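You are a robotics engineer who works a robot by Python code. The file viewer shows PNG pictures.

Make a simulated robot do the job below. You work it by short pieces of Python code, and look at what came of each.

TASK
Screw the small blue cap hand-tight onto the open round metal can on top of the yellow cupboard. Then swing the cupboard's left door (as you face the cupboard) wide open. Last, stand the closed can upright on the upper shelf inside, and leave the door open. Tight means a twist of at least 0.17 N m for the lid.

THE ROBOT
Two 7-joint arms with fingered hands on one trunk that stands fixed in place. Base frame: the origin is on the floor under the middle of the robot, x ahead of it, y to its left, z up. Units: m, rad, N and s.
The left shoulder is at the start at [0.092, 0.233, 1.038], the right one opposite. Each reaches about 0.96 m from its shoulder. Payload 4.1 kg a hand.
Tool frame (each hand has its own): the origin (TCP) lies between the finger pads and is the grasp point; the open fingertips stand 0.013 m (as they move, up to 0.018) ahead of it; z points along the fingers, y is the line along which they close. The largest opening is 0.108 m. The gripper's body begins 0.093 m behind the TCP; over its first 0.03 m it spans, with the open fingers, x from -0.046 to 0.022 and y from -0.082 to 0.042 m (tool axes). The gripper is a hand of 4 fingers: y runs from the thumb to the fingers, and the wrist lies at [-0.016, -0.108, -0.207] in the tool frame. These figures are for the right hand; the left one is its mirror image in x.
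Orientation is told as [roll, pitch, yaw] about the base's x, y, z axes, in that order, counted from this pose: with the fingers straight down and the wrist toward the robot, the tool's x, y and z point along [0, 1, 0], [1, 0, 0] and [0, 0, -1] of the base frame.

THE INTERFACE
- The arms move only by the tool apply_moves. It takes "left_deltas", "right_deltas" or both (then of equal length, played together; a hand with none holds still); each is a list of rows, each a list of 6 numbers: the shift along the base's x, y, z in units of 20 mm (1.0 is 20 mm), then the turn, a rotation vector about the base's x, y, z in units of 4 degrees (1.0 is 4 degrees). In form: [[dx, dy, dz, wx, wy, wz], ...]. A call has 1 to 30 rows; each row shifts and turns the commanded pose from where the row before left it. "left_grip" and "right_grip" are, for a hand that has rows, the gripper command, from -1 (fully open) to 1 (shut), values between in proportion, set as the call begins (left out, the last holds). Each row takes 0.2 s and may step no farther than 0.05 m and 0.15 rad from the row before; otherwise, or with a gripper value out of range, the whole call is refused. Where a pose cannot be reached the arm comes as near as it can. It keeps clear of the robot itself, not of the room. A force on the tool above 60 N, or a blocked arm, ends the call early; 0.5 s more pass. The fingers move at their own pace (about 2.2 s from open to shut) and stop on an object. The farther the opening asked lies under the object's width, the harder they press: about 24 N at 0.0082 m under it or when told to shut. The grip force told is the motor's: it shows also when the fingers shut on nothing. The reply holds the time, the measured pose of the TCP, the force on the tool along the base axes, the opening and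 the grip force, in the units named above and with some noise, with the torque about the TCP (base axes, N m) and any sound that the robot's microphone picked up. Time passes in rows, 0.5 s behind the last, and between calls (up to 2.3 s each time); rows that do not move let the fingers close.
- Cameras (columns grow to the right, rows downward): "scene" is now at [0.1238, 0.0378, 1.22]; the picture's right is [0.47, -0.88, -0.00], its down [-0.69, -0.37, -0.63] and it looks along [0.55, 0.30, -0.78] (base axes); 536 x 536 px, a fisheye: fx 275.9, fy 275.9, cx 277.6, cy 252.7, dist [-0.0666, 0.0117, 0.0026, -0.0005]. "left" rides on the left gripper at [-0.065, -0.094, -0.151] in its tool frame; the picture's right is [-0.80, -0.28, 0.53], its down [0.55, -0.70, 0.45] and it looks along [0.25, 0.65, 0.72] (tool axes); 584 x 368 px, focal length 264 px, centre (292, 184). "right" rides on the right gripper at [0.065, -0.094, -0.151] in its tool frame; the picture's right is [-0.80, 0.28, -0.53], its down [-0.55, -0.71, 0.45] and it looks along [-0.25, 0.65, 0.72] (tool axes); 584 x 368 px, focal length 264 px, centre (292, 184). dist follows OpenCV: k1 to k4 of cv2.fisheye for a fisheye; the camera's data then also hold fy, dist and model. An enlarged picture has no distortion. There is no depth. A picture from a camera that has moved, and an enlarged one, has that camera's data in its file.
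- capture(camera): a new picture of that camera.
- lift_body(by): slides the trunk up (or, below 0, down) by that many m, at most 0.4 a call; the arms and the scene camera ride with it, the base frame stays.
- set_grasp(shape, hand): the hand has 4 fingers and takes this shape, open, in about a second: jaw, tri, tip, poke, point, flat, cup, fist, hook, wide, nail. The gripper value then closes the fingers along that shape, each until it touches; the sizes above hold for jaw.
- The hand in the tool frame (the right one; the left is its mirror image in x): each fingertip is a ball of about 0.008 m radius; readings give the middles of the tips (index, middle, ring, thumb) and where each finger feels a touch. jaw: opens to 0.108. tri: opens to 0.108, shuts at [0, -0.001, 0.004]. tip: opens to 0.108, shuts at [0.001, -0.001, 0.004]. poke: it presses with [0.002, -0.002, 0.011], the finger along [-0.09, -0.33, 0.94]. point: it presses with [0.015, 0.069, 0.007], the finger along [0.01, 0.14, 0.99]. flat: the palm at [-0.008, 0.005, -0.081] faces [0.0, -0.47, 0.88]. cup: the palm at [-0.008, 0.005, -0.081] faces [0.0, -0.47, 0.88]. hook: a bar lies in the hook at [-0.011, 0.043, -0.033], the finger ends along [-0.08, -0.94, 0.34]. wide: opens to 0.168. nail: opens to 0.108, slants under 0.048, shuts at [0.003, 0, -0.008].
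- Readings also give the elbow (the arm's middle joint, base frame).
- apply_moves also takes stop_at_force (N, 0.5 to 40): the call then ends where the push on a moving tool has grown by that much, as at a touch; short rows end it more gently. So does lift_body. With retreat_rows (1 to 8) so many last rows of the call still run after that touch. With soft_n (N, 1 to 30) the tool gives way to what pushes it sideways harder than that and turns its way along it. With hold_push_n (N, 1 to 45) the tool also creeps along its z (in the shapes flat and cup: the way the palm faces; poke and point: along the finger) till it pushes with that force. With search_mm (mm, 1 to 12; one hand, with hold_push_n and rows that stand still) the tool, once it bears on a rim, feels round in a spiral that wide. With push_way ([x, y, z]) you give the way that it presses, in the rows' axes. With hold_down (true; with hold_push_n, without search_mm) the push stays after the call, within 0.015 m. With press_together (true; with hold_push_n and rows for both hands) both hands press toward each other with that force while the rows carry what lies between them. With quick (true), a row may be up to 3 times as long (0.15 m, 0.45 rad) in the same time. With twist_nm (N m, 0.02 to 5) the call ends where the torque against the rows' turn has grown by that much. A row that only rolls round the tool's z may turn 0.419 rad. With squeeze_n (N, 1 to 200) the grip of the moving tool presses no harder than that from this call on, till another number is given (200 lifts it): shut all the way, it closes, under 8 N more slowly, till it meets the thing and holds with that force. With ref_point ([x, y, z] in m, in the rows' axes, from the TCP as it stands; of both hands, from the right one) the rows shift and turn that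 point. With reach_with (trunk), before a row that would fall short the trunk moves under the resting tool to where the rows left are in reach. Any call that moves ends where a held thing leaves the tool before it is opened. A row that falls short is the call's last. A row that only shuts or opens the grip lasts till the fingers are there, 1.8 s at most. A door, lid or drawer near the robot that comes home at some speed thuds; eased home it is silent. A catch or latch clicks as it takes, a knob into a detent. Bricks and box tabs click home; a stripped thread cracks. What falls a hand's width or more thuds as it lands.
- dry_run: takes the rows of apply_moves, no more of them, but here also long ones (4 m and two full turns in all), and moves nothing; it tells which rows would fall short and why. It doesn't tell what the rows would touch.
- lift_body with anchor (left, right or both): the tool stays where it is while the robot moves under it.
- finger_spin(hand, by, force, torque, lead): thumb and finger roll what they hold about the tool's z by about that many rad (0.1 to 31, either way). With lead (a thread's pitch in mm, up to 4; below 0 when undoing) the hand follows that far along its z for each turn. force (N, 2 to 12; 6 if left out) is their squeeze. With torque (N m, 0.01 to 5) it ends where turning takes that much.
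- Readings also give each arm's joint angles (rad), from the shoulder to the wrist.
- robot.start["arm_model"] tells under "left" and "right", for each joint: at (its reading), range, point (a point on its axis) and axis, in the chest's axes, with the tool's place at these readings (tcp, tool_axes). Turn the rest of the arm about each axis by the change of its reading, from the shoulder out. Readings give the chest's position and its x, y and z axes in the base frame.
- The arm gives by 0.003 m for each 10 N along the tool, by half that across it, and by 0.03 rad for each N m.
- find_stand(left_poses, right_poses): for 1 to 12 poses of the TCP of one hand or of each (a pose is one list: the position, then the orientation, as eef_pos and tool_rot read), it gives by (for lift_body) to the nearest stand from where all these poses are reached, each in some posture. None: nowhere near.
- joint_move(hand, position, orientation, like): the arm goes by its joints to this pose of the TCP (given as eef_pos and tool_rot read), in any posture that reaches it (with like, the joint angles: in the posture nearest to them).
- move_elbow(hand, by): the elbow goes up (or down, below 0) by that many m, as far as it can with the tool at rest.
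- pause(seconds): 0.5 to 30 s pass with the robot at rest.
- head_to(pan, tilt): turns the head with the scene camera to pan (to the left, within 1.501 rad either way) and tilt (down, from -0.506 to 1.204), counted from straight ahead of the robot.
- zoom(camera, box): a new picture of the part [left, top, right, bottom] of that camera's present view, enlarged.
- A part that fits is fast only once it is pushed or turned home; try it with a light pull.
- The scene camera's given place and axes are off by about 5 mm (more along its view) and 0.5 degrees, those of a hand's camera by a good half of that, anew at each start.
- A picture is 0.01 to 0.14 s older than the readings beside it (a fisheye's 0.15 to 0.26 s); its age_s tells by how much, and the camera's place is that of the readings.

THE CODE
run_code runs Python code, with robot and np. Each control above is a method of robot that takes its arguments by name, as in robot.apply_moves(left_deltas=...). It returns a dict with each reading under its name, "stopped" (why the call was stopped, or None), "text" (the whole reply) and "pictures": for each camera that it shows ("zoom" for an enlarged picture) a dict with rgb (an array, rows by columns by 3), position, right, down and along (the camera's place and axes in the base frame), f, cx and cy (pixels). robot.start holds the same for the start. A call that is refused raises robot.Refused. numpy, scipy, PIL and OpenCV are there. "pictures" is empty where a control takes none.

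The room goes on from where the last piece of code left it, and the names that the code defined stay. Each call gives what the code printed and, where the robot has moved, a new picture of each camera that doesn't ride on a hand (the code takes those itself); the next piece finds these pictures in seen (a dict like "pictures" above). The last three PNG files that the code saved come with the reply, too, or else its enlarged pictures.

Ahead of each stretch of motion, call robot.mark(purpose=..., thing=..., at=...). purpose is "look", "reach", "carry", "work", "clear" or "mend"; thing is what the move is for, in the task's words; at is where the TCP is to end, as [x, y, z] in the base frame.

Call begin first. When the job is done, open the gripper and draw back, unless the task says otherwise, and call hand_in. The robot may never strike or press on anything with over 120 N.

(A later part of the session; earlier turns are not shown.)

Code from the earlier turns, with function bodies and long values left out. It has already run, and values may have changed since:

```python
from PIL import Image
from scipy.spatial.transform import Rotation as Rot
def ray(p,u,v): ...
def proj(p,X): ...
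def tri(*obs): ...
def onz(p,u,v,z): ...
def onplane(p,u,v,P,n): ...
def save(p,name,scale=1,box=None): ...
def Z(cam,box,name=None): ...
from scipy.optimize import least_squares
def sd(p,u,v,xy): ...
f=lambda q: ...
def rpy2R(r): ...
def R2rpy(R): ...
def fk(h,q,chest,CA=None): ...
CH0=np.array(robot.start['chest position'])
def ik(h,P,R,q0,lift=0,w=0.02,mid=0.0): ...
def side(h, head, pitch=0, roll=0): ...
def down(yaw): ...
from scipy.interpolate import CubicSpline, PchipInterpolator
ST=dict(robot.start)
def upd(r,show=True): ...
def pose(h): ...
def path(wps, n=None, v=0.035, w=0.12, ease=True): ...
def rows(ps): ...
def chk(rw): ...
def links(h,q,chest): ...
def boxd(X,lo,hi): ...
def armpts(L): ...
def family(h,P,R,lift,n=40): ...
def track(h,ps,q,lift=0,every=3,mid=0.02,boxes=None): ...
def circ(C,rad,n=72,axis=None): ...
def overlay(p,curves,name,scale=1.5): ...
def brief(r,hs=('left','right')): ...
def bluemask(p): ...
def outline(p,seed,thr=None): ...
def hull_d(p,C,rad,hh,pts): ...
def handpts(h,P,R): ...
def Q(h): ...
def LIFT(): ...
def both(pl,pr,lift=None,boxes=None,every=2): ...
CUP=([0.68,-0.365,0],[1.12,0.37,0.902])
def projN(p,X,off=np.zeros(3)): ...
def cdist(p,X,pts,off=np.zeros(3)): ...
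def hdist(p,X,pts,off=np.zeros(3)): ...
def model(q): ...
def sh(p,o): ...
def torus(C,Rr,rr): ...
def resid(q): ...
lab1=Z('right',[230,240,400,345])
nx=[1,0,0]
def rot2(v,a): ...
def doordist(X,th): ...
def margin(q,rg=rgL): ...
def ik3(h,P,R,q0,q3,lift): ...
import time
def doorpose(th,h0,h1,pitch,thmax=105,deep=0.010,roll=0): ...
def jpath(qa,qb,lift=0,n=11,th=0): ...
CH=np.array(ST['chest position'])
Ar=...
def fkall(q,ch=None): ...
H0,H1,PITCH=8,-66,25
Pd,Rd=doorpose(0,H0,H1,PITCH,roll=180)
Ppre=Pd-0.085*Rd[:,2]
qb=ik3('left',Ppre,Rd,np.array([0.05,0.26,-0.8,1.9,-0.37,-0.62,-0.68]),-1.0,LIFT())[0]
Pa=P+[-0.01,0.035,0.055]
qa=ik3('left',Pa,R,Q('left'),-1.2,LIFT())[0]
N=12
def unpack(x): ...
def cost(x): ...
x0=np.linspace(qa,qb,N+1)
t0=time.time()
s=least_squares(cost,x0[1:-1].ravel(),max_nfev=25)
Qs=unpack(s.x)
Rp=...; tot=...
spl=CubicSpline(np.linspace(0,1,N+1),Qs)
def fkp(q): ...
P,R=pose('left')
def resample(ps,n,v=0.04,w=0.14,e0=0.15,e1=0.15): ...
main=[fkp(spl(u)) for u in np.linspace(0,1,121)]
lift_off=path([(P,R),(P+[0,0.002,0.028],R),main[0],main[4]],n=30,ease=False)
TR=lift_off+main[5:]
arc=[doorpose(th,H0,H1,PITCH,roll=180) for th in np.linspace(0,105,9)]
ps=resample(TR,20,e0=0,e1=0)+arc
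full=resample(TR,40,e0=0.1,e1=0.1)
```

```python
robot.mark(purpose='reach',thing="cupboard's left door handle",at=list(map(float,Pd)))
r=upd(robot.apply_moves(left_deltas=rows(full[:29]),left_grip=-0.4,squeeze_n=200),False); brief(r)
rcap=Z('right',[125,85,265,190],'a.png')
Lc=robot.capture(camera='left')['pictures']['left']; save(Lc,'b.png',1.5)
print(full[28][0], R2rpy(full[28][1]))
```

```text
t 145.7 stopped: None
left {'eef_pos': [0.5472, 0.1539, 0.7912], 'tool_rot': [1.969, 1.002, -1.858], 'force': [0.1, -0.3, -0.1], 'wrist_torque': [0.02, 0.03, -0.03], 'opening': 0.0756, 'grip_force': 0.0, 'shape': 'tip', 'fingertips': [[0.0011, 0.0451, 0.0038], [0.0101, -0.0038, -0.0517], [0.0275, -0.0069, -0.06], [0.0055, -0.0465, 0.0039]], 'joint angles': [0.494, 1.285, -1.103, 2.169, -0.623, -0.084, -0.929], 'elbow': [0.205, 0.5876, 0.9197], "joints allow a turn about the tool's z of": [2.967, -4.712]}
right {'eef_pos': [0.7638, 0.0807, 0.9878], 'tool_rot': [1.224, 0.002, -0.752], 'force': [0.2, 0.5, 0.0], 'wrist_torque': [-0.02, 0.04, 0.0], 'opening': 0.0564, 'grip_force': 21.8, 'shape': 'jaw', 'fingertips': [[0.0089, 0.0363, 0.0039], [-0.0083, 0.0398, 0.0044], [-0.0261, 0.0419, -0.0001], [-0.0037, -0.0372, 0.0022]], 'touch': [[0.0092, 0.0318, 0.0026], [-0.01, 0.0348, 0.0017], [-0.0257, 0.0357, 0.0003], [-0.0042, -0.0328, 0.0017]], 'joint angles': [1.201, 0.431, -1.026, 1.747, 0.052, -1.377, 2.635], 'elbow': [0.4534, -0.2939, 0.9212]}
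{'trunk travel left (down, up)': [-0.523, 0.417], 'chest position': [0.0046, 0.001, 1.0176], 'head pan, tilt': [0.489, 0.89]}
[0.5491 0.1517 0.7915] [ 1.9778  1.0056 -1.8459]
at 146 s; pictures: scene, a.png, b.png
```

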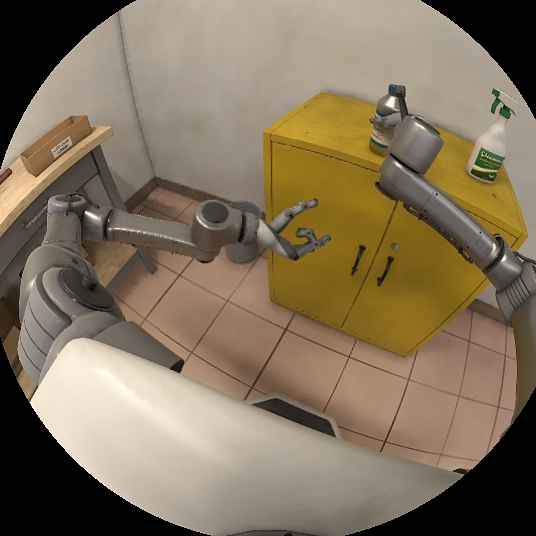

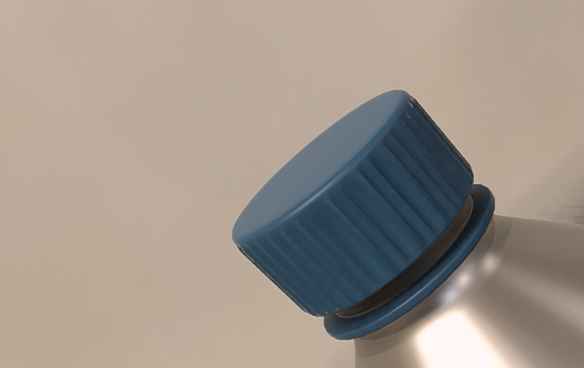

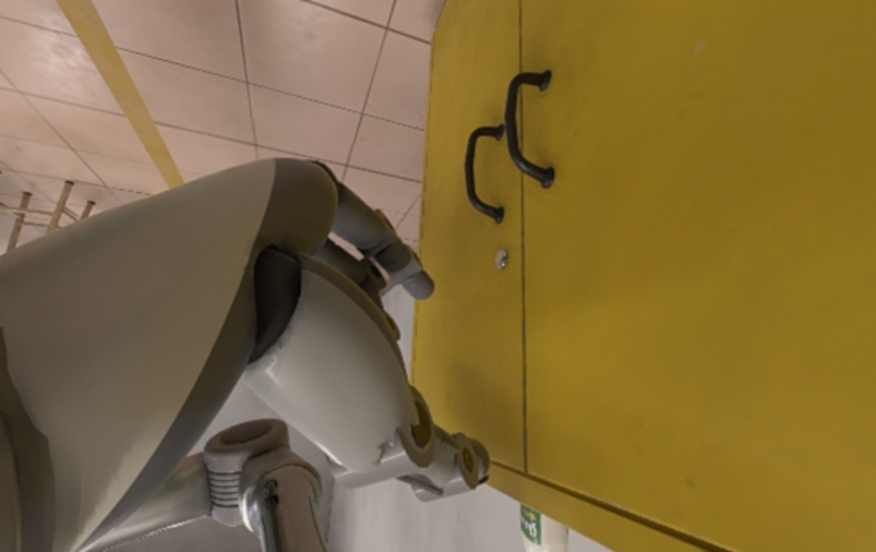

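```python
h1=Z('left',[295,35,395,160],'a.png')
r=upd(robot.set_grasp(shape='jaw',hand='left'),False)
rest=[pose('left')]+full[29:]
rest=resample([pose('left')]+full[30:],13,e0=0.15,e1=0.25); print(chk(rows(rest)))
r=upd(robot.apply_moves(left_deltas=rows(rest),left_grip=0.1),False); brief(r,('left',))
Lc=robot.capture(camera='left')['pictures']['left']; save(Lc,'b.png',1.5)
```

```text
(13, np.float64(0.0206), np.float64(0.13))
t 150.5 stopped: None
left {'eef_pos': [0.586, 0.0336, 0.5954], 'tool_rot': [1.139, 0.001, -1.432], 'force': [0.2, -0.2, -0.1], 'wrist_torque': [0.0, 0.02, -0.03], 'opening': 0.0483, 'grip_force': 0.1, 'shape': 'jaw', 'fingertips': [[-0.0088, 0.0317, 0.0046], [0.0098, 0.0317, 0.0037], [0.0278, 0.0334, -0.0007], [0.0029, -0.0326, 0.0034]], 'joint angles': [0.155, 0.363, -0.88, 1.852, -0.4, -0.583, -0.501], 'elbow': [0.1551, 0.35, 0.6567], "joints allow a turn about the tool's z of": [3.84, -0.524]}
{'trunk travel left (down, up)': [-0.523, 0.417], 'chest position': [0.0038, 0.0003, 1.0158], 'head pan, tilt': [0.489, 0.89]}
at 150 s; pictures: scene, a.png, b.png
```

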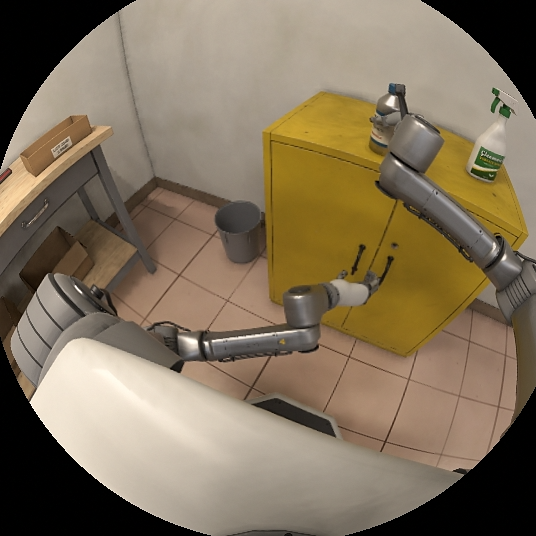

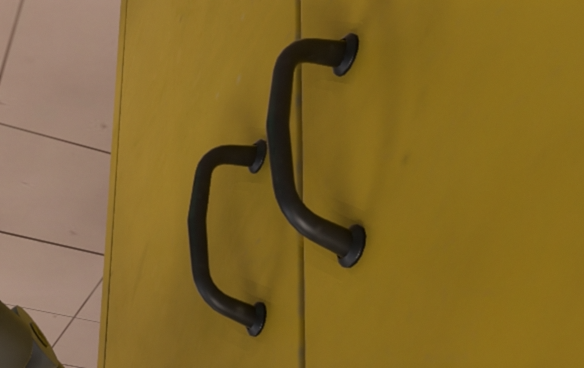

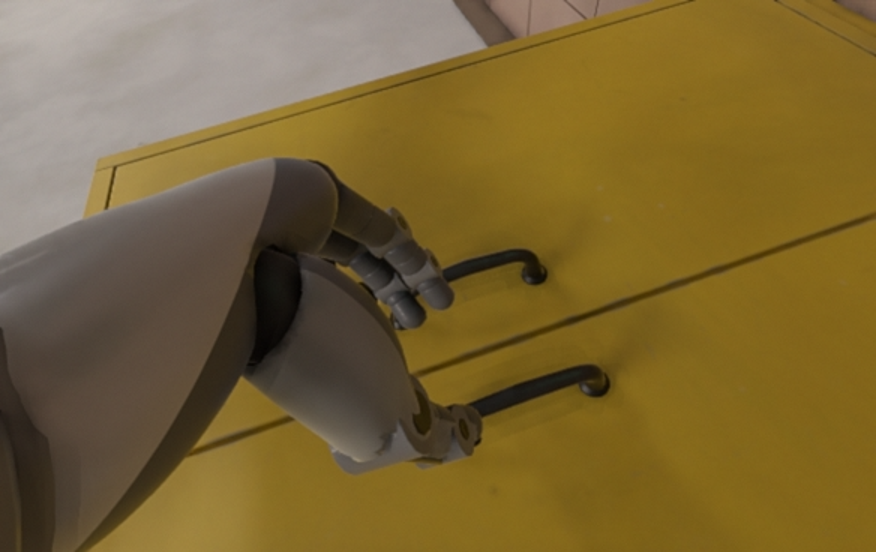

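```python
h2=Z('left',[300,225,420,300],'a.png')
def camR(p,h):
    s=1 if h=='right' else -1
    A=np.array([[-0.80,0.28*s,-0.53*s],[-0.55*s,-0.71,0.45],[-0.25*s,0.65,0.72]])
    if h=='left': A=np.array([[-0.80,-0.28,0.53],[0.55,-0.70,0.45],[0.25,0.65,0.72]])
    B=np.array([p['right'],p['down'],p['along']]); U,_,V=np.linalg.svd(B.T@A); return U@V
def corr(p,h='left',o=(0.001,-0.001,0.006)): return sh(p,camR(p,h)@np.array(o))
for f_ in(lambda p:p,corr):
    a,b=f_(h1),f_(Lc)
    B,e=tri((a,347,54),(b,596/1.5,385/1.5)); print('low base L',B,e,'R',tri((a,258,156),(b,535/1.5,274/1.5)))
    print('top base',onplane(a,352,246,B,[0,1,0]),'mid',onplane(a,278,122,B,[0,1,0]),onplane(b,520/1.5,393/1.5,[onplane(a,278,122,B,[0,1,0])[0],0,0],[1,0,0]))
    print('mid tri',tri((a,278,122),(b,520/1.5,393/1.5)))
```

```text
low base L [0.6856 0.0488 0.5014] [0.0019, 0.0019] R (array([ 0.6853, -0.0465,  0.5007]), [0.003, 0.003])
top base [0.6856 0.0488 0.6106] mid [0.6453 0.0488 0.5532] [0.6453 0.0452 0.5601]
mid tri (array([0.6441, 0.0481, 0.5576]), [0.0038, 0.0038])
low base L [0.6885 0.049  0.5033] [0.0013, 0.0013] R (array([ 0.689 , -0.046 ,  0.5023]), [0.0005, 0.0005])
top base [0.6872 0.049  0.6158] mid [0.6474 0.049  0.5592] [0.6474 0.0479 0.5592]
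mid tri (array([0.6478, 0.048 , 0.5588]), [0.0004, 0.0004])
at 150 s; pictures: a.png
```

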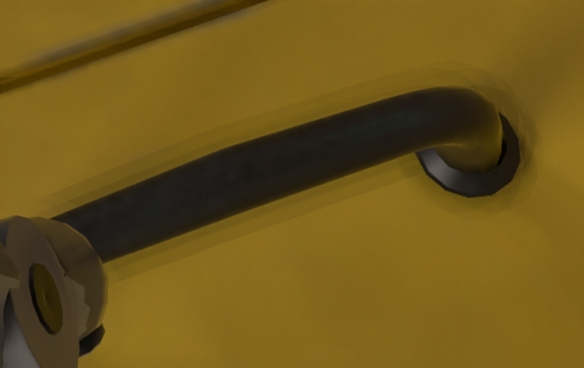

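```python
BAR0=np.array([0.648,0.048]); ZB=0.555; HG=np.array([0.689,0.347])
Pd,Rd=doorpose(0,H0,H1,PITCH,roll=180,deep=0.011); print(Pd)
robot.mark(purpose='reach',thing="cupboard's left door handle",at=list(map(float,Pd)))
pl=path([pose('left'),(Pd,Rd)],n=5)
r=upd(robot.apply_moves(left_deltas=rows(pl),left_grip=0.2),False); brief(r,('left',))
h3=Z('left',[220,150,420,330],'a.png')
if r['stopped'] is None and np.linalg.norm(r['left_force'])<3:
    r=upd(robot.apply_moves(left_deltas=[[0]*6]*4,left_grip=1.0),False); brief(r,('left',))
    h4=Z('left',[220,150,420,330],'b.png'); sb=Z('scene',[325,235,400,305],'c.png')
```

```text
[0.6579 0.0494 0.5504]
t 152.0 stopped: None
left {'eef_pos': [0.656, 0.0502, 0.5512], 'tool_rot': [1.132, -0.002, -1.431], 'force': [0.1, 0.6, -0.4], 'wrist_torque': [0.0, 0.0, -0.04], 'opening': 0.044, 'grip_force': 0.1, 'shape': 'jaw', 'fingertips': [[-0.0093, 0.0295, 0.0037], [0.0103, 0.0287, 0.0044], [0.0276, 0.0299, 0.0002], [0.0022, -0.0294, 0.0034]], 'joint angles': [0.255, 0.328, -0.81, 1.567, -0.346, -0.384, -0.483], 'elbow': [0.1921, 0.3389, 0.6652], "joints allow a turn about the tool's z of": [4.189, -0.524]}
{'trunk travel left (down, up)': [-0.523, 0.417], 'chest position': [0.004, 0.0003, 1.0158], 'head pan, tilt': [0.489, 0.89]}
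t 154.9 stopped: None
left {'eef_pos': [0.6566, 0.0515, 0.5503], 'tool_rot': [1.13, -0.002, -1.431], 'force': [2.4, 2.6, 1.0], 'mean force': [0.51, 0.36, 0.11], 'wrist_torque': [-0.05, -0.02, -0.06], 'opening': 0.0, 'grip_force': 21.4, 'shape': 'jaw', 'fingertips': [[-0.0077, 0.0092, 0.0035], [0.0095, 0.0012, 0.0034], [0.0279, 0.0018, -0.0001], [-0.0017, -0.0027, 0.0015]], 'touch': [[-0.0093, 0.0067, -0.0015], None, None, [-0.0024, -0.0009, -0.0042]], 'joint angles': [0.257, 0.33, -0.81, 1.567, -0.344, -0.382, -0.483], 'elbow': [0.192, 0.3347, 0.6658], "joints allow a turn about the tool's z of": [4.189, -0.524]}
{'trunk travel left (down, up)': [-0.523, 0.417], 'chest position': [0.0035, 0.0004, 1.0154], 'head pan, tilt': [0.489, 0.89]}
at 155 s; pictures: scene, a.png, b.png, c.png
```

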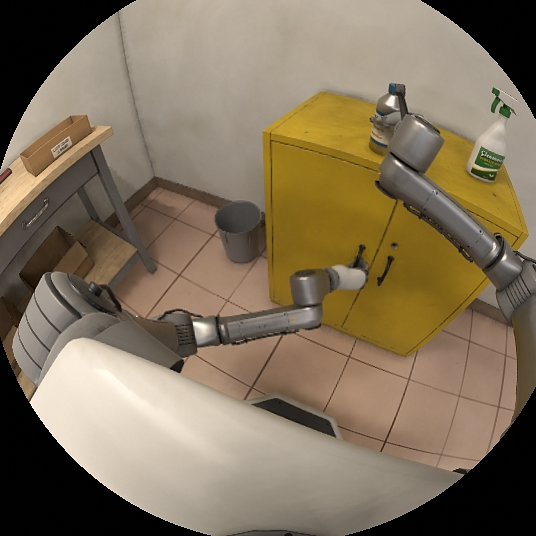

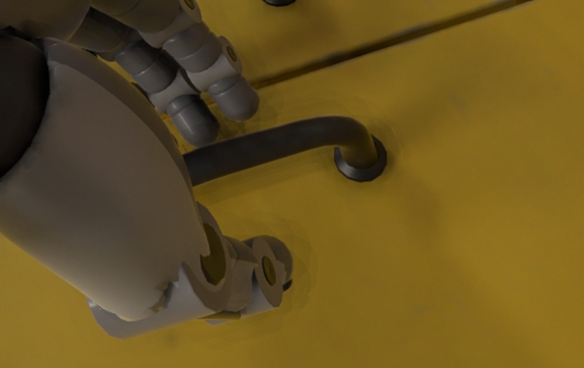

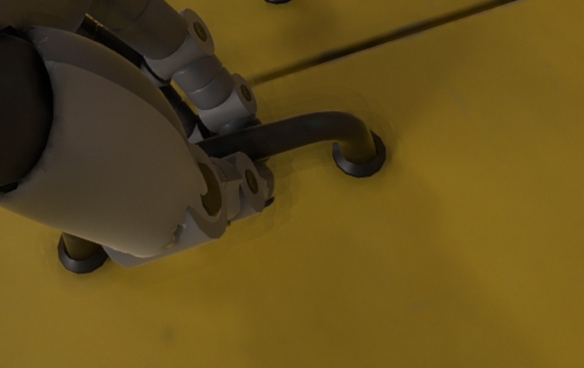

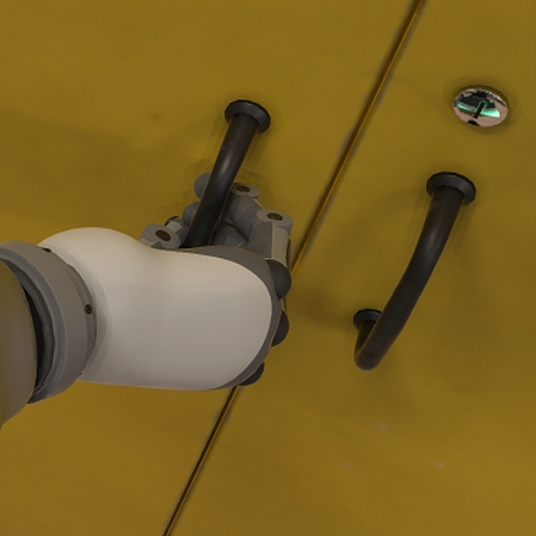

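```python
def arcrows(ths):
    return rows([doorpose(t,H0,H1,PITCH,roll=180,deep=0.011) for t in ths])
robot.mark(purpose='work',thing="cupboard's left door",at=list(map(float,doorpose(105,H0,H1,PITCH,roll=180)[0])))
ths=[0,0.7,1.8,3.5,6,9.5,14,19,24,29,33,35]
r=upd(robot.apply_moves(left_deltas=arcrows(ths),soft_n=8),False); brief(r)
print(doorpose(35,H0,H1,PITCH,roll=180,deep=0.011)[0],R2rpy(doorpose(35,H0,H1,PITCH,roll=180)[1]))
h5=Z('left',[220,150,420,330],'a.png'); S2=robot.capture(camera='scene')['pictures']['scene']; sb=Z('scene',[240,120,420,380],'b.png')
```

```text
t 157.6 stopped: None
left {'eef_pos': [0.4947, 0.1254, 0.5518], 'tool_rot': [1.132, -0.003, -1.872], 'force': [3.5, 3.8, -0.7], 'wrist_torque': [-0.06, 0.0, -0.08], 'opening': 0.0, 'grip_force': 24.1, 'shape': 'jaw', 'fingertips': [[-0.0077, 0.0092, 0.0035], [0.0083, -0.0011, 0.0023], [0.0281, 0.0006, -0.0003], [-0.0021, -0.0012, 0.0011]], 'joint angles': [0.105, 0.864, -1.007, 1.906, -0.243, 0.009, -0.51], 'elbow': [0.1225, 0.5121, 0.7505], "joints allow a turn about the tool's z of": [3.142, -1.92]}
right {'eef_pos': [0.7639, 0.0808, 0.9878], 'tool_rot': [1.224, 0.001, -0.751], 'force': [1.0, 0.1, -0.3], 'wrist_torque': [-0.02, 0.04, 0.0], 'opening': 0.0562, 'grip_force': 22.4, 'shape': 'jaw', 'fingertips': [[0.0089, 0.0363, 0.0039], [-0.0083, 0.0398, 0.0044], [-0.0258, 0.0429, 0.0001], [-0.0037, -0.0372, 0.0022]], 'touch': [[0.0094, 0.0326, 0.0023], [-0.0097, 0.034, 0.0019], [-0.0258, 0.0361, 0.0012], [-0.0034, -0.0326, 0.0017]], 'joint angles': [1.204, 0.431, -1.025, 1.745, 0.056, -1.379, 2.632], 'elbow': [0.4541, -0.2925, 0.919]}
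{'trunk travel left (down, up)': [-0.523, 0.417], 'chest position': [0.0047, 0.0016, 1.0161], 'head pan, tilt': [0.489, 0.89]}
[0.4935 0.1227 0.5504] [ 1.1345 -0.     -1.8617]
at 158 s; pictures: scene, a.png, b.png
```

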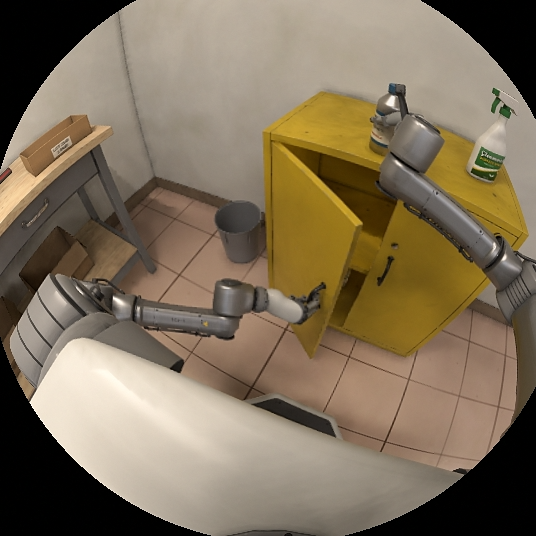

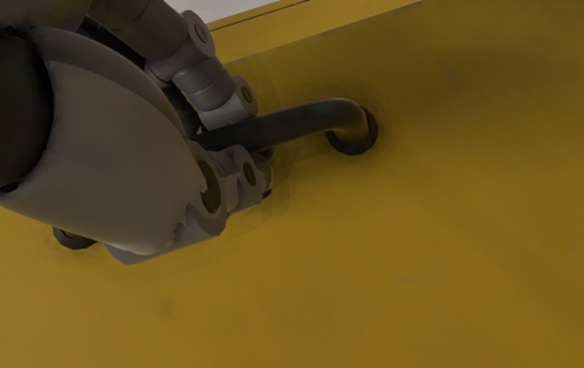

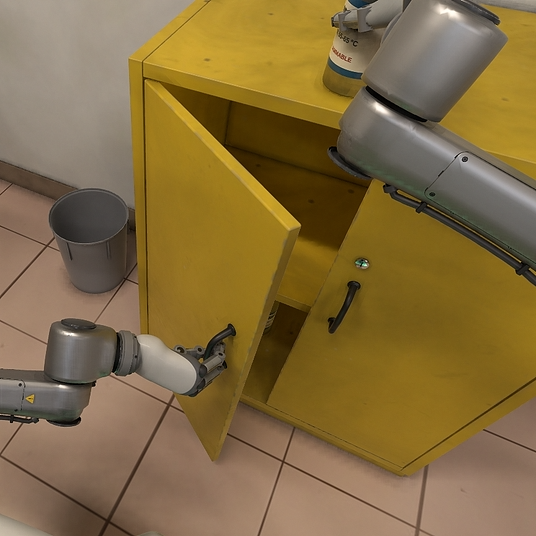

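```python
HG=np.array([0.694,0.347])
ths=[35,37,41,46.5,52,57.5,63,68.5,74,78.5,82]
r=upd(robot.apply_moves(left_deltas=arcrows(ths),soft_n=6),False); brief(r,('left',))
print(doorpose(82,H0,H1,PITCH,roll=180,deep=0.011)[0],R2rpy(doorpose(82,H0,H1,PITCH,roll=180)[1]))
print(robot.dry_run(left_deltas=arcrows(np.arange(82,112,3)))['text'])
h5=Z('left',[220,150,420,330],'a.png'); sb=Z('scene',[240,120,420,380],'b.png')
```

```text
t 160.1 stopped: None
left {'eef_pos': [0.3973, 0.3425, 0.5519], 'tool_rot': [1.135, -0.003, -2.455], 'force': [1.6, -0.1, -0.2], 'wrist_torque': [-0.03, 0.0, 0.03], 'opening': 0.0, 'grip_force': 23.9, 'shape': 'jaw', 'fingertips': [[-0.0077, 0.0092, 0.0035], [0.0083, -0.0011, 0.0023], [0.0281, 0.0006, -0.0003], [-0.0024, 0.0, 0.0011]], 'joint angles': [0.173, 1.297, -1.127, 1.496, -0.297, 1.1, -0.62], 'elbow': [0.1255, 0.5992, 0.8906], "joints allow a turn about the tool's z of": [1.396, -3.84]}
{'trunk travel left (down, up)': [-0.523, 0.417], 'chest position': [0.0022, 0.0019, 1.016], 'head pan, tilt': [0.489, 0.89]}
[0.3979 0.3433 0.5504] [ 1.1345 -0.     -2.4398]
every row is in reach
left fingertips at the last pose, as now bent (base frame): [[0.42, 0.475, 0.543], [0.432, 0.473, 0.559], [0.432, 0.466, 0.577], [0.429, 0.478, 0.549]]
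at 160 s; pictures: scene, a.png, b.png
```

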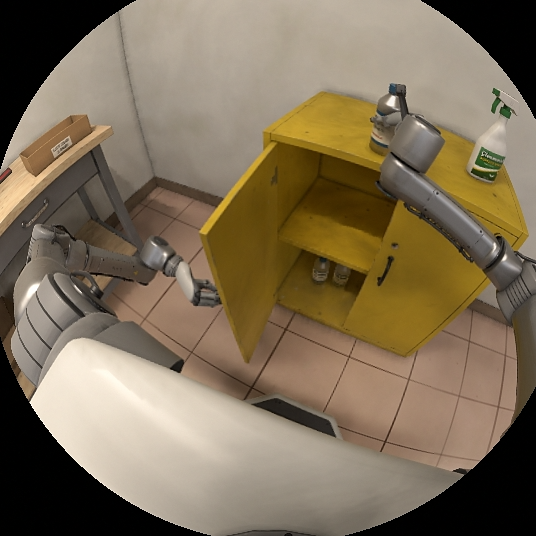

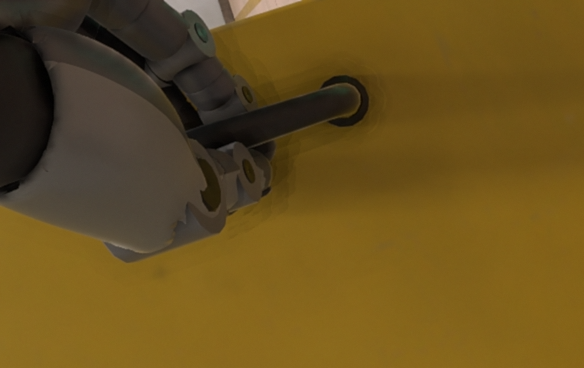

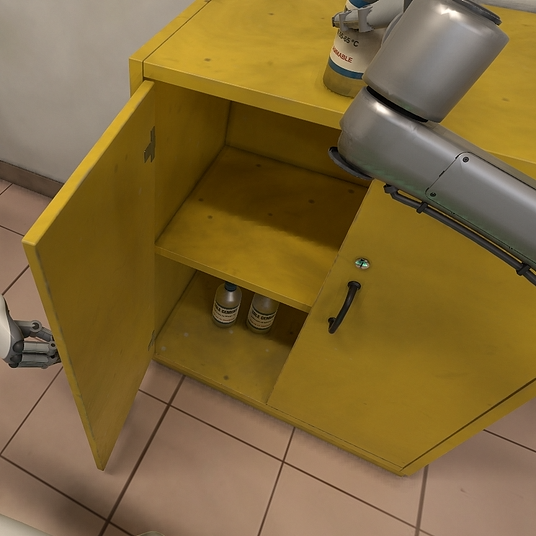

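```python
r=upd(robot.apply_moves(left_deltas=arcrows(np.linspace(82,104,12)),soft_n=6,stop_at_force=8),False); brief(r,('left',))
def door_angle():
    P,R=pose('left'); b=(P-0.009*R[:,2])[:2]-HG; a=BAR0-HG
    return (np.degrees(np.arctan2(a[1],a[0])-np.arctan2(b[1],b[0])))%360
print(door_angle())
h5=Z('left',[220,150,420,330],'a.png'); sb=Z('scene',[255,140,410,340],'b.png')
```

```text
t 165.1 stopped: None
left {'eef_pos': [0.4186, 0.4537, 0.5511], 'tool_rot': [1.133, -0.005, -2.721], 'force': [1.7, -3.3, 0.3], 'wrist_torque': [-0.01, 0.0, 0.03], 'opening': 0.0, 'grip_force': 24.2, 'shape': 'jaw', 'fingertips': [[-0.0077, 0.0092, 0.0035], [0.0083, -0.0011, 0.0023], [0.0281, 0.0006, -0.0003], [-0.0024, 0.0, 0.0011]], 'joint angles': [0.412, 1.171, -1.251, 0.871, -0.443, 1.707, -0.749], 'elbow': [0.1945, 0.5739, 0.8667], "joints allow a turn about the tool's z of": [2.618, -6.283]}
{'trunk travel left (down, up)': [-0.523, 0.417], 'chest position': [0.0023, 0.0017, 1.0159], 'head pan, tilt': [0.489, 0.89]}
103.52584896065332
at 165 s; pictures: scene, a.png, b.png
```

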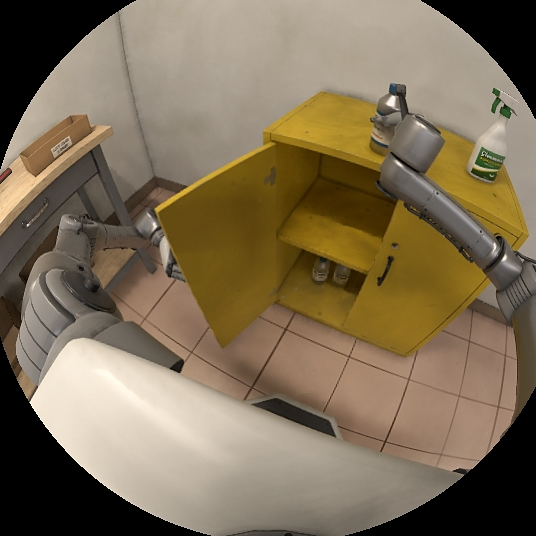

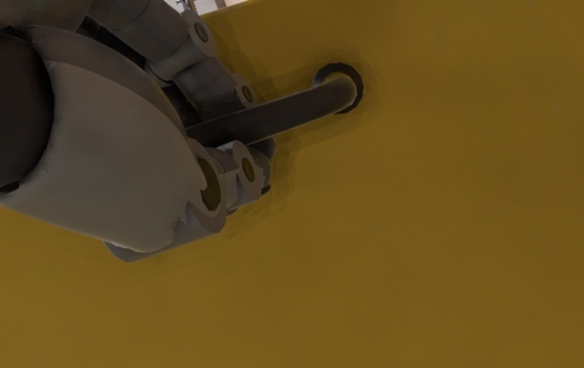

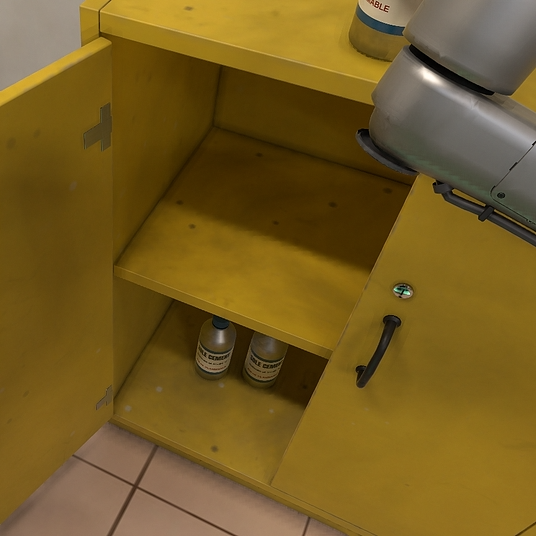

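```python
print('shelf FL',onplane(sb,115,266,[0,0.356,0],[0,1,0]),'BL',onplane(sb,215,126,[0,0.356,0],[0,1,0]),'floor FL',onplane(sb,114,415,[0,0.356,0],[0,1,0]))
for xx in(0.705,0.715,0.725): print(xx,onplane(sb,115,266,[xx,0,0],nx),onplane(sb,330,349,[xx,0,0],nx))
P,R=pose('right'); print(P,R2rpy(R))
Rh=lambda hd: Rot.from_euler('z',hd-47,degrees=True).as_matrix()@R
RD=([0.688,-0.365,0.05],[0.712,0.0,0.88]); RH=([0.64,-0.055,0.49],[0.69,-0.035,0.63])
zs=0.48
for lift in(-0.25,-0.32,-0.39):
    SH=([0.71,-0.35,zs-0.02],[1.1,0.35,zs])
    print('lift',lift)
    p1=path([(P,R),(P+[-0.015,0.005,0.02],R),(np.array([0.60,0.15,1.0]),Rh(55))],n=8)
    q=track('right',p1,Q('right'),0,every=8,boxes=(CUP,))
    p2=path([(p1[-1][0]+[0,0,lift],Rh(55)),(np.array([0.68,0.175,zs+0.115]),Rh(52)),(np.array([0.81,0.18,zs+0.09]),Rh(47))],n=10)
    q=track('right',p2,q,lift,every=5,boxes=(RD,RH,SH))
    print([min(boxd(handpts('right',*b),*x).min() for b in p2).round(3) for x in(RD,RH,SH)])
```

```text
shelf FL [0.7168 0.356  0.4826] BL [1.1308 0.356  0.4864] floor FL [0.7115 0.356  0.0095]
0.705 [0.705  0.3497 0.4973] [0.705  0.0106 0.5007]
0.715 [0.715  0.355  0.4849] [0.715  0.0101 0.4884]
0.725 [0.725  0.3604 0.4725] [0.725  0.0096 0.4761]
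[0.7638 0.0805 0.988 ] [ 1.224  0.001 -0.751]
lift -0.25
0 [0.764 0.08  0.988] [ 1.18  0.41 -1.    1.73  0.04 -1.37  2.61] 0.0 0.0 elb [ 0.45 -0.29  0.91] W5 [0.53 0.03 0.98] [0.149]
8 [0.6  0.15 1.  ] [ 1.07  0.18 -0.96  2.07 -0.1  -1.71  2.44] 0.0 0.0 elb [ 0.43 -0.22  0.85] W5 [0.37 0.07 1.  ] [0.251]
0 [0.6  0.15 0.75] [ 1.06  0.17 -0.95  2.07 -0.12 -1.71  2.42] 0.0 0.0 elb [ 0.43 -0.21  0.59] W5 [0.37 0.07 0.75] [0.249, 0.22, 0.306]
5 [0.666 0.173 0.604] [ 0.84  0.12 -1.04  1.71 -0.36 -1.32  2.52] 0.0 0.0 elb [ 0.37 -0.21  0.52] W5 [0.44 0.1  0.6 ] [0.201, 0.183, 0.258]
10 [0.81 0.18 0.57] [ 0.98 -0.01 -0.92  1.1  -0.4  -0.98  2.64] 0.0 0.0 elb [ 0.4  -0.16  0.56] W5 [0.57 0.12 0.57] [0.122, 0.134, 0.145]
[np.float64(0.064), np.float64(0.094), np.float64(0.044)]
lift -0.32
0 [0.764 0.08  0.988] [ 1.18  0.41 -1.    1.73  0.04 -1.37  2.61] 0.0 0.0 elb [ 0.45 -0.29  0.91] W5 [0.53 0.03 0.98] [0.149]
8 [0.6  0.15 1.  ] [ 1.07  0.18 -0.96  2.07 -0.1  -1.71  2.44] 0.0 0.0 elb [ 0.43 -0.22  0.85] W5 [0.37 0.07 1.  ] [0.251]
0 [0.6  0.15 0.68] [ 1.06  0.17 -0.95  2.07 -0.12 -1.71  2.42] 0.0 0.0 elb [ 0.43 -0.21  0.52] W5 [0.37 0.07 0.68] [0.249, 0.22, 0.287]
5 [0.685 0.175 0.593] [ 0.95  0.1  -0.97  1.71 -0.26 -1.39  2.46] 0.0 0.0 elb [ 0.4  -0.2   0.49] W5 [0.45 0.11 0.59] [0.187, 0.173, 0.238]
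10 [0.81 0.18 0.57] [ 1.07  0.02 -0.87  1.21 -0.28 -1.09  2.53] 0.0 0.0 elb [ 0.42 -0.16  0.52] W5 [0.57 0.13 0.57] [0.122, 0.129, 0.145]
[np.float64(0.065), np.float64(0.094), np.float64(0.044)]
lift -0.39
0 [0.764 0.08  0.988] [ 1.18  0.41 -1.    1.73  0.04 -1.37  2.61] 0.0 0.0 elb [ 0.45 -0.29  0.91] W5 [0.53 0.03 0.98] [0.149]
8 [0.6  0.15 1.  ] [ 1.07  0.18 -0.96  2.07 -0.1  -1.71  2.44] 0.0 0.0 elb [ 0.43 -0.22  0.85] W5 [0.37 0.07 1.  ] [0.251]
0 [0.6  0.15 0.61] [ 1.06  0.17 -0.95  2.07 -0.12 -1.71  2.42] 0.0 0.0 elb [ 0.43 -0.21  0.45] W5 [0.37 0.07 0.61] [0.249, 0.217, 0.283]
5 [0.703 0.177 0.591] [ 1.08  0.1  -0.88  1.69 -0.15 -1.46  2.41] 0.0 0.0 elb [ 0.43 -0.18  0.46] W5 [0.47 0.12 0.59] [0.175, 0.165, 0.224]
10 [0.81 0.18 0.57] [ 1.17  0.04 -0.83  1.27 -0.17 -1.19  2.46] 0.0 0.0 elb [ 0.43 -0.15  0.49] W5 [0.57 0.13 0.57] [0.122, 0.123, 0.145]
[np.float64(0.065), np.float64(0.094), np.float64(0.044)]
at 165 s; pictures: none, as the robot has not moved
```

```python
Pl,Rl=pose('left')
Rl2=Rot.from_euler('z',14,degrees=True).as_matrix()@Rl
wd=path([(Pl-0.004*Rl[:,2],Rl),(Pl-0.04*Rl[:,2],Rl),(Pl-0.075*Rl[:,2]+[-0.035,0.0,0.035],Rl2)],n=7)
pl=[(Pl-0.001*i*Rl[:,2],Rl) for i in range(4)]+wd
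pr=path([(P,R),(P+[-0.012,0.004,0.02],R),(np.array([0.68,0.115,1.012]),Rh(51)),(np.array([0.59,0.15,1.0]),Rh(55))],n=11)
print(chk(rows(pl)),chk(rows(pr)),pl[-1][0])
d=robot.dry_run(left_deltas=rows(pl),right_deltas=rows(pr)); print(d['text'])
if 'every row is in reach' in d['text']:
    robot.mark(purpose='carry',thing='closed can (right hand), while the left lets go of the door',at=[0.81,0.18,0.572])
    r=upd(robot.apply_moves(left_deltas=rows(pl),right_deltas=rows(pr),left_grip=0.25),False); brief(r)
    Rc=robot.capture(camera='right')['pictures']['right']; save(Rc,'a.png',1.5)
    Lc=robot.capture(camera='left')['pictures']['left']; save(Lc,'b.png',1.5)
```

```text
(11, np.float64(0.0198), np.float64(0.086)) (11, np.float64(0.0234), np.float64(0.025)) [0.356  0.5158 0.6179]
every row is in reach
left fingertips at the last pose, as now bent (base frame): [[0.347, 0.511, 0.61], [0.359, 0.512, 0.626], [0.361, 0.506, 0.644], [0.355, 0.516, 0.615]]
right fingertips at the last pose, as now bent (base frame): [[0.624, 0.135, 1.006], [0.624, 0.128, 0.989], [0.62, 0.119, 0.974], [0.56, 0.172, 0.995]]
t 168.7 stopped: None
left {'eef_pos': [0.3556, 0.5152, 0.6197], 'tool_rot': [1.128, 0.001, -2.479], 'force': [-0.2, 0.2, 0.8], 'wrist_torque': [-0.01, -0.01, 0.0], 'opening': 0.0411, 'grip_force': 0.1, 'shape': 'jaw', 'fingertips': [[-0.008, 0.0274, 0.0036], [0.0093, 0.0279, 0.0038], [0.0274, 0.029, 0.0003], [0.0014, -0.0288, 0.0019]], 'joint angles': [0.122, 1.485, -1.124, 1.208, -0.216, 1.555, -0.768], 'elbow': [0.1087, 0.6173, 0.9569], "joints allow a turn about the tool's z of": [1.571, -4.189]}
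right {'eef_pos': [0.5902, 0.1494, 0.9989], 'tool_rot': [1.231, 0.003, -0.616], 'force': [0.8, -0.4, -4.2], 'wrist_torque': [0.0, 0.0, -0.02], 'opening': 0.0561, 'grip_force': 22.4, 'shape': 'jaw', 'fingertips': [[0.0092, 0.0356, 0.0041], [-0.0083, 0.0398, 0.0044], [-0.0271, 0.0412, 0.0002], [-0.0048, -0.0381, 0.003]], 'touch': [[0.0076, 0.0315, 0.0033], [-0.0096, 0.0346, 0.003], [-0.0267, 0.0368, 0.0007], [-0.0043, -0.0325, 0.0022]], 'joint angles': [1.168, 0.272, -1.066, 2.129, -0.028, -1.752, 2.608], 'elbow': [0.4453, -0.2404, 0.8908], "joints allow a turn about the tool's z of": [0.698, -4.887]}
{'trunk travel left (down, up)': [-0.523, 0.417], 'chest position': [0.0034, 0.0029, 1.0156], 'head pan, tilt': [0.489, 0.89]}
at 169 s; pictures: scene, a.png, b.png
```

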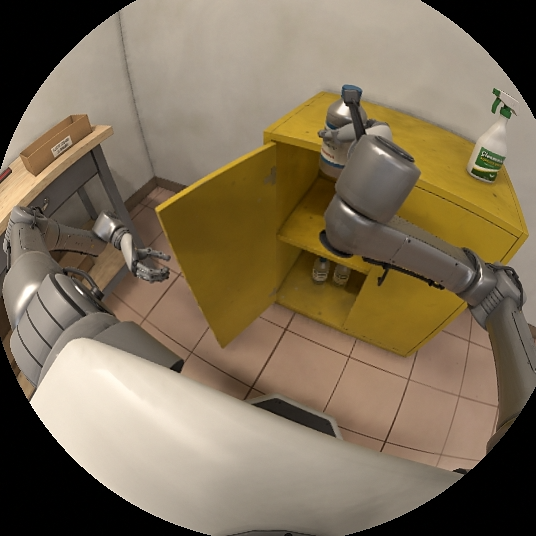

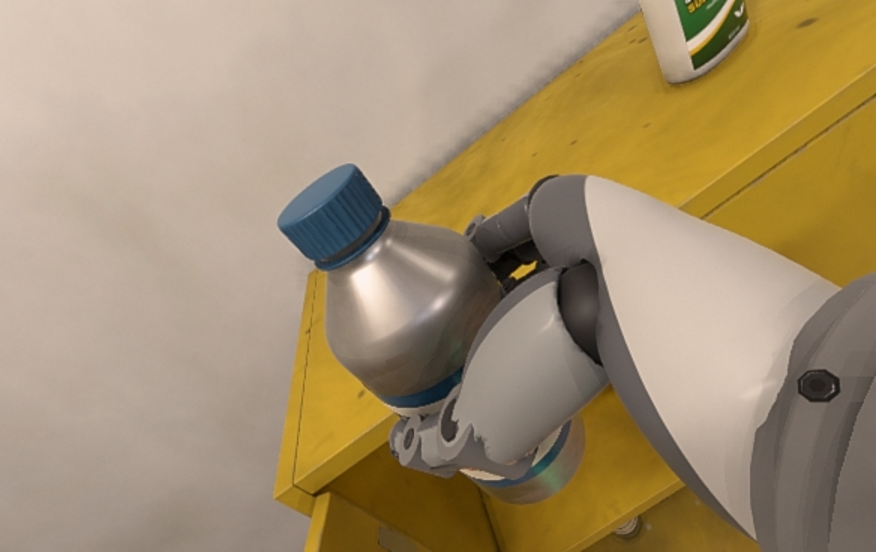

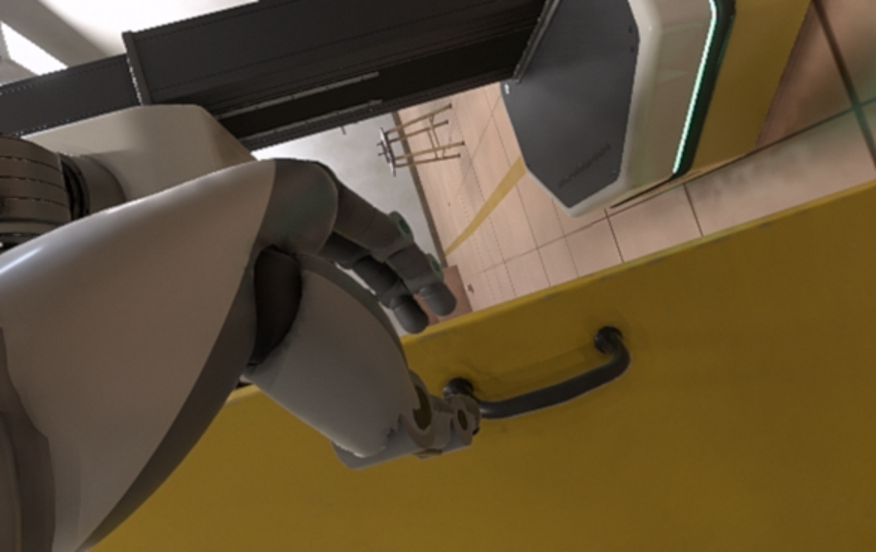

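```python
L=links('left',Q('left'),np.array(ST['chest position'])); print({k:v.round(2) for k,v in L.items()})
r=upd(robot.lift_body(by=-0.32),False); brief(r)
Rc=robot.capture(camera='right')['pictures']['right']; save(Rc,'a.png',1.5)
sb2=Z('scene',[250,60,450,300],'b.png')
```

```text
{'sh': array([0.07, 0.24, 1.02]), 'elb': array([0.11, 0.62, 0.96]), 'f0': array([0.16, 0.68, 0.88]), 'W5': array([0.27, 0.74, 0.69]), 'W6': array([0.33, 0.72, 0.73]), 'W7': array([0.32, 0.67, 0.71])}
t 173.3 stopped: None
left {'eef_pos': [0.3546, 0.5163, 0.2998], 'tool_rot': [1.128, 0.001, -2.479], 'force': [-0.5, -0.2, 0.1], 'wrist_torque': [0.01, -0.02, 0.02], 'opening': 0.0411, 'grip_force': 0.0, 'shape': 'jaw', 'fingertips': [[-0.008, 0.0274, 0.0036], [0.0093, 0.0279, 0.0038], [0.0274, 0.029, 0.0003], [0.0014, -0.0288, 0.0019]], 'joint angles': [0.133, 1.487, -1.14, 1.206, -0.209, 1.557, -0.773], 'elbow': [0.1092, 0.6187, 0.6373]}
right {'eef_pos': [0.5898, 0.1498, 0.68], 'tool_rot': [1.231, 0.003, -0.616], 'force': [-1.4, 0.1, -3.5], 'wrist_torque': [0.05, -0.05, 0.01], 'opening': 0.0566, 'grip_force': 22.1, 'shape': 'jaw', 'fingertips': [[0.0092, 0.0356, 0.0041], [-0.0083, 0.0398, 0.0044], [-0.0271, 0.0412, 0.0002], [-0.0048, -0.0381, 0.003]], 'touch': [[0.0083, 0.0308, 0.0033], [-0.0097, 0.035, 0.0024], [-0.0265, 0.0358, 0.0012], [-0.0035, -0.0325, 0.0015]], 'joint angles': [1.169, 0.272, -1.066, 2.128, -0.028, -1.751, 2.608], 'elbow': [0.4459, -0.2381, 0.5673]}
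{'trunk travel left (down, up)': [-0.203, 0.737], 'chest position': [0.0017, 0.0019, 0.6959], 'head pan, tilt': [0.489, 0.89]}
at 173 s; pictures: scene, a.png, b.png
```

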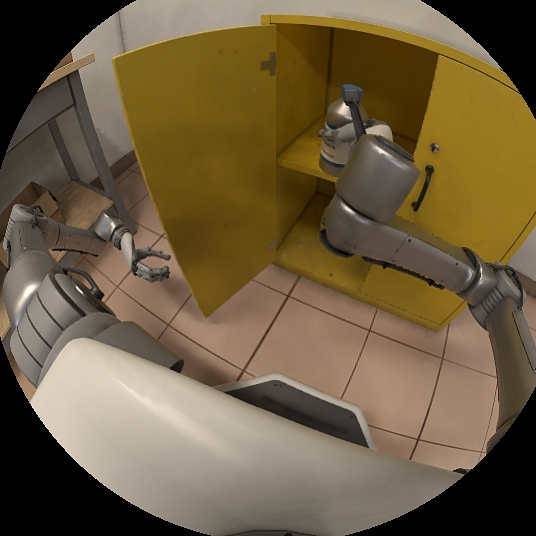

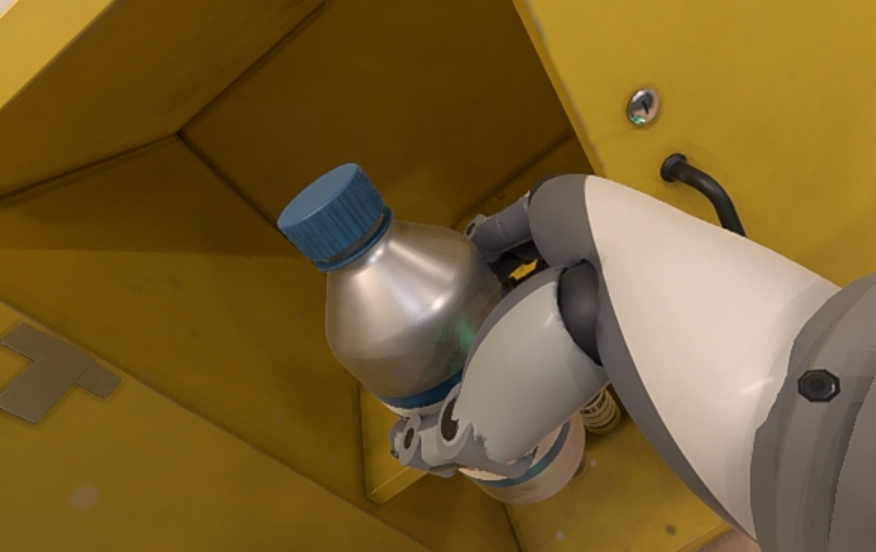

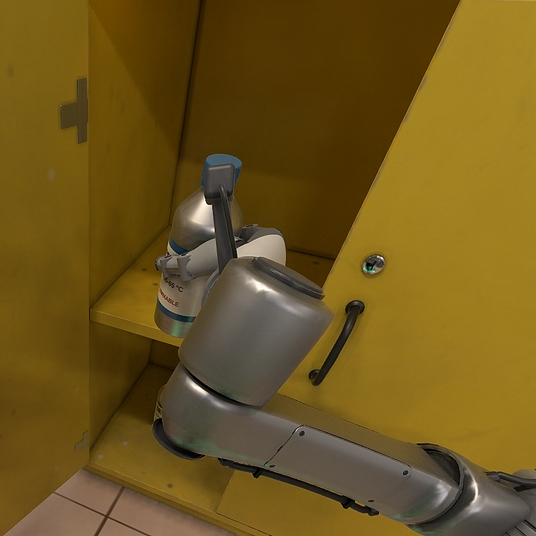

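```python
print(tri((sb,115,266),(sb2,90,311)),tri((sb,115,266),(sb2,90,311),(Rc,369/1.5,496/1.5)), tri((sb,392,321),(sb2,355,307),(Rc,673/1.5,167/1.5)))
rc2=Z('right',[125,85,265,190]); lab2=Z('right',[230,240,400,345])
Image.fromarray(np.vstack([np.hstack([rcap['rgb'],lab1['rgb']]),np.hstack([rc2['rgb'],lab2['rgb']])])).save('a.png')
```

```text
(array([0.7193, 0.3579, 0.4792]), [0.0006, 0.0006]) (array([0.7317, 0.3623, 0.4678]), [0.0023, 0.0038, 0.0041]) (array([ 0.6842, -0.039 ,  0.6179]), [0.001, 0.0016, 0.0025])
at 173 s; pictures: a.png
```

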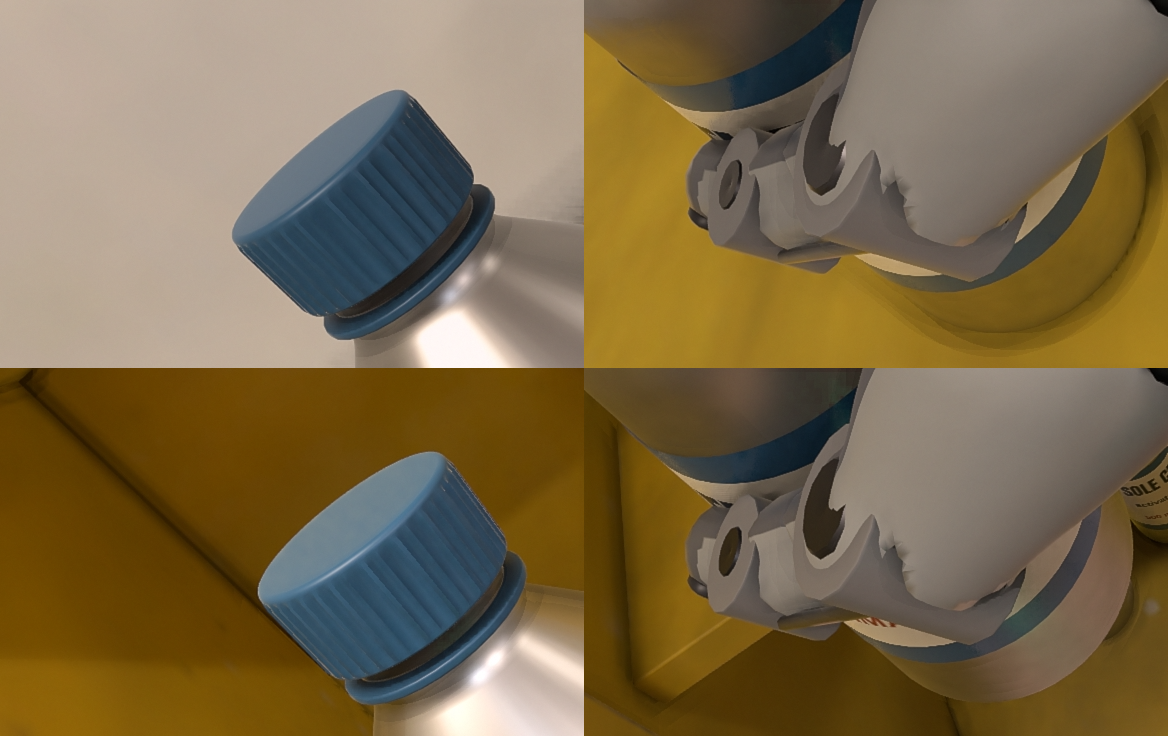

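```python
P,R=pose('right')
Rf=side('right',46,23)
Pf=np.array([0.815,0.18,0.582])
pr=path([(P,R),(np.array([0.69,0.172,0.618]),side('right',51,22)),(np.array([0.785,0.179,0.594]),side('right',47,23)),(Pf,Rf)],n=11)
print(chk(rows(pr))); d=robot.dry_run(right_deltas=rows(pr)); print(d['text'])
robot.mark(purpose='carry',thing='closed can',at=[0.815,0.18,0.567])
r=upd(robot.apply_moves(right_deltas=rows(pr)),False); brief(r,('right',))
if r['stopped'] is None:
    r=upd(robot.apply_moves(right_deltas=[[0,0,-0.15,0,0,0]]*9,stop_at_force=4),False); brief(r,('right',))
Rc=robot.capture(camera='right')['pictures']['right']; save(Rc,'a.png',1.5)
sb3=Z('scene',[290,70,420,210],'b.png')
```

```text
(11, np.float64(0.0271), np.float64(0.021))
every row is in reach
right fingertips at the last pose, as now bent (base frame): [[0.846, 0.161, 0.588], [0.845, 0.153, 0.571], [0.838, 0.144, 0.556], [0.789, 0.207, 0.576]]
t 176.8 stopped: None
right {'eef_pos': [0.8166, 0.1805, 0.5805], 'tool_rot': [1.161, 0.001, -0.765], 'force': [1.0, 0.6, -2.9], 'wrist_torque': [0.01, -0.03, 0.02], 'opening': 0.0559, 'grip_force': 20.9, 'shape': 'jaw', 'fingertips': [[0.0097, 0.0345, 0.0034], [-0.0083, 0.0398, 0.0044], [-0.0267, 0.041, 0.0009], [-0.0042, -0.0373, 0.0023]], 'touch': [[0.0091, 0.0313, 0.0027], [-0.01, 0.0347, 0.0028], [-0.0258, 0.0357, 0.0005], [-0.0038, -0.0332, 0.0024]], 'joint angles': [1.25, 0.147, -1.121, 1.246, -0.019, -1.183, 2.691], 'elbow': [0.4505, -0.1802, 0.5846], "joints allow a turn about the tool's z of": [1.745, -1.396]}
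{'trunk travel left (down, up)': [-0.203, 0.737], 'chest position': [0.0022, 0.0021, 0.6964], 'head pan, tilt': [0.489, 0.89]}
t 178.5 stopped: stopped in row 6 (right hand): the force on the tool changed by as much as was asked; the commanded pose now lies on the row's line, as far along as the tool got
right {'eef_pos': [0.8161, 0.1809, 0.5693], 'tool_rot': [1.159, 0.004, -0.766], 'force': [-0.2, -0.2, -1.2], 'wrist_torque': [0.0, 0.05, 0.02], 'opening': 0.0556, 'grip_force': 22.1, 'shape': 'jaw', 'fingertips': [[0.0097, 0.0345, 0.0034], [-0.0083, 0.0398, 0.0044], [-0.0259, 0.0425, -0.0004], [-0.0042, -0.0373, 0.0023]], 'touch': [[0.0085, 0.0311, 0.0033], [-0.0096, 0.0357, 0.0033], [-0.026, 0.0364, 0.0], [-0.0043, -0.0326, 0.0026]], 'joint angles': [1.23, 0.138, -1.121, 1.236, -0.038, -1.173, 2.695], 'elbow': [0.4471, -0.1816, 0.5781], "joints allow a turn about the tool's z of": [1.745, -1.396]}
{'trunk travel left (down, up)': [-0.203, 0.737], 'chest position': [0.002, 0.0021, 0.6963], 'head pan, tilt': [0.489, 0.89], 'stopped in row 6 (right hand)': "the force on the tool changed by as much as was asked; the commanded pose now lies on the row's line, as far along as the tool got"}
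at 179 s; pictures: scene, a.png, b.png
```

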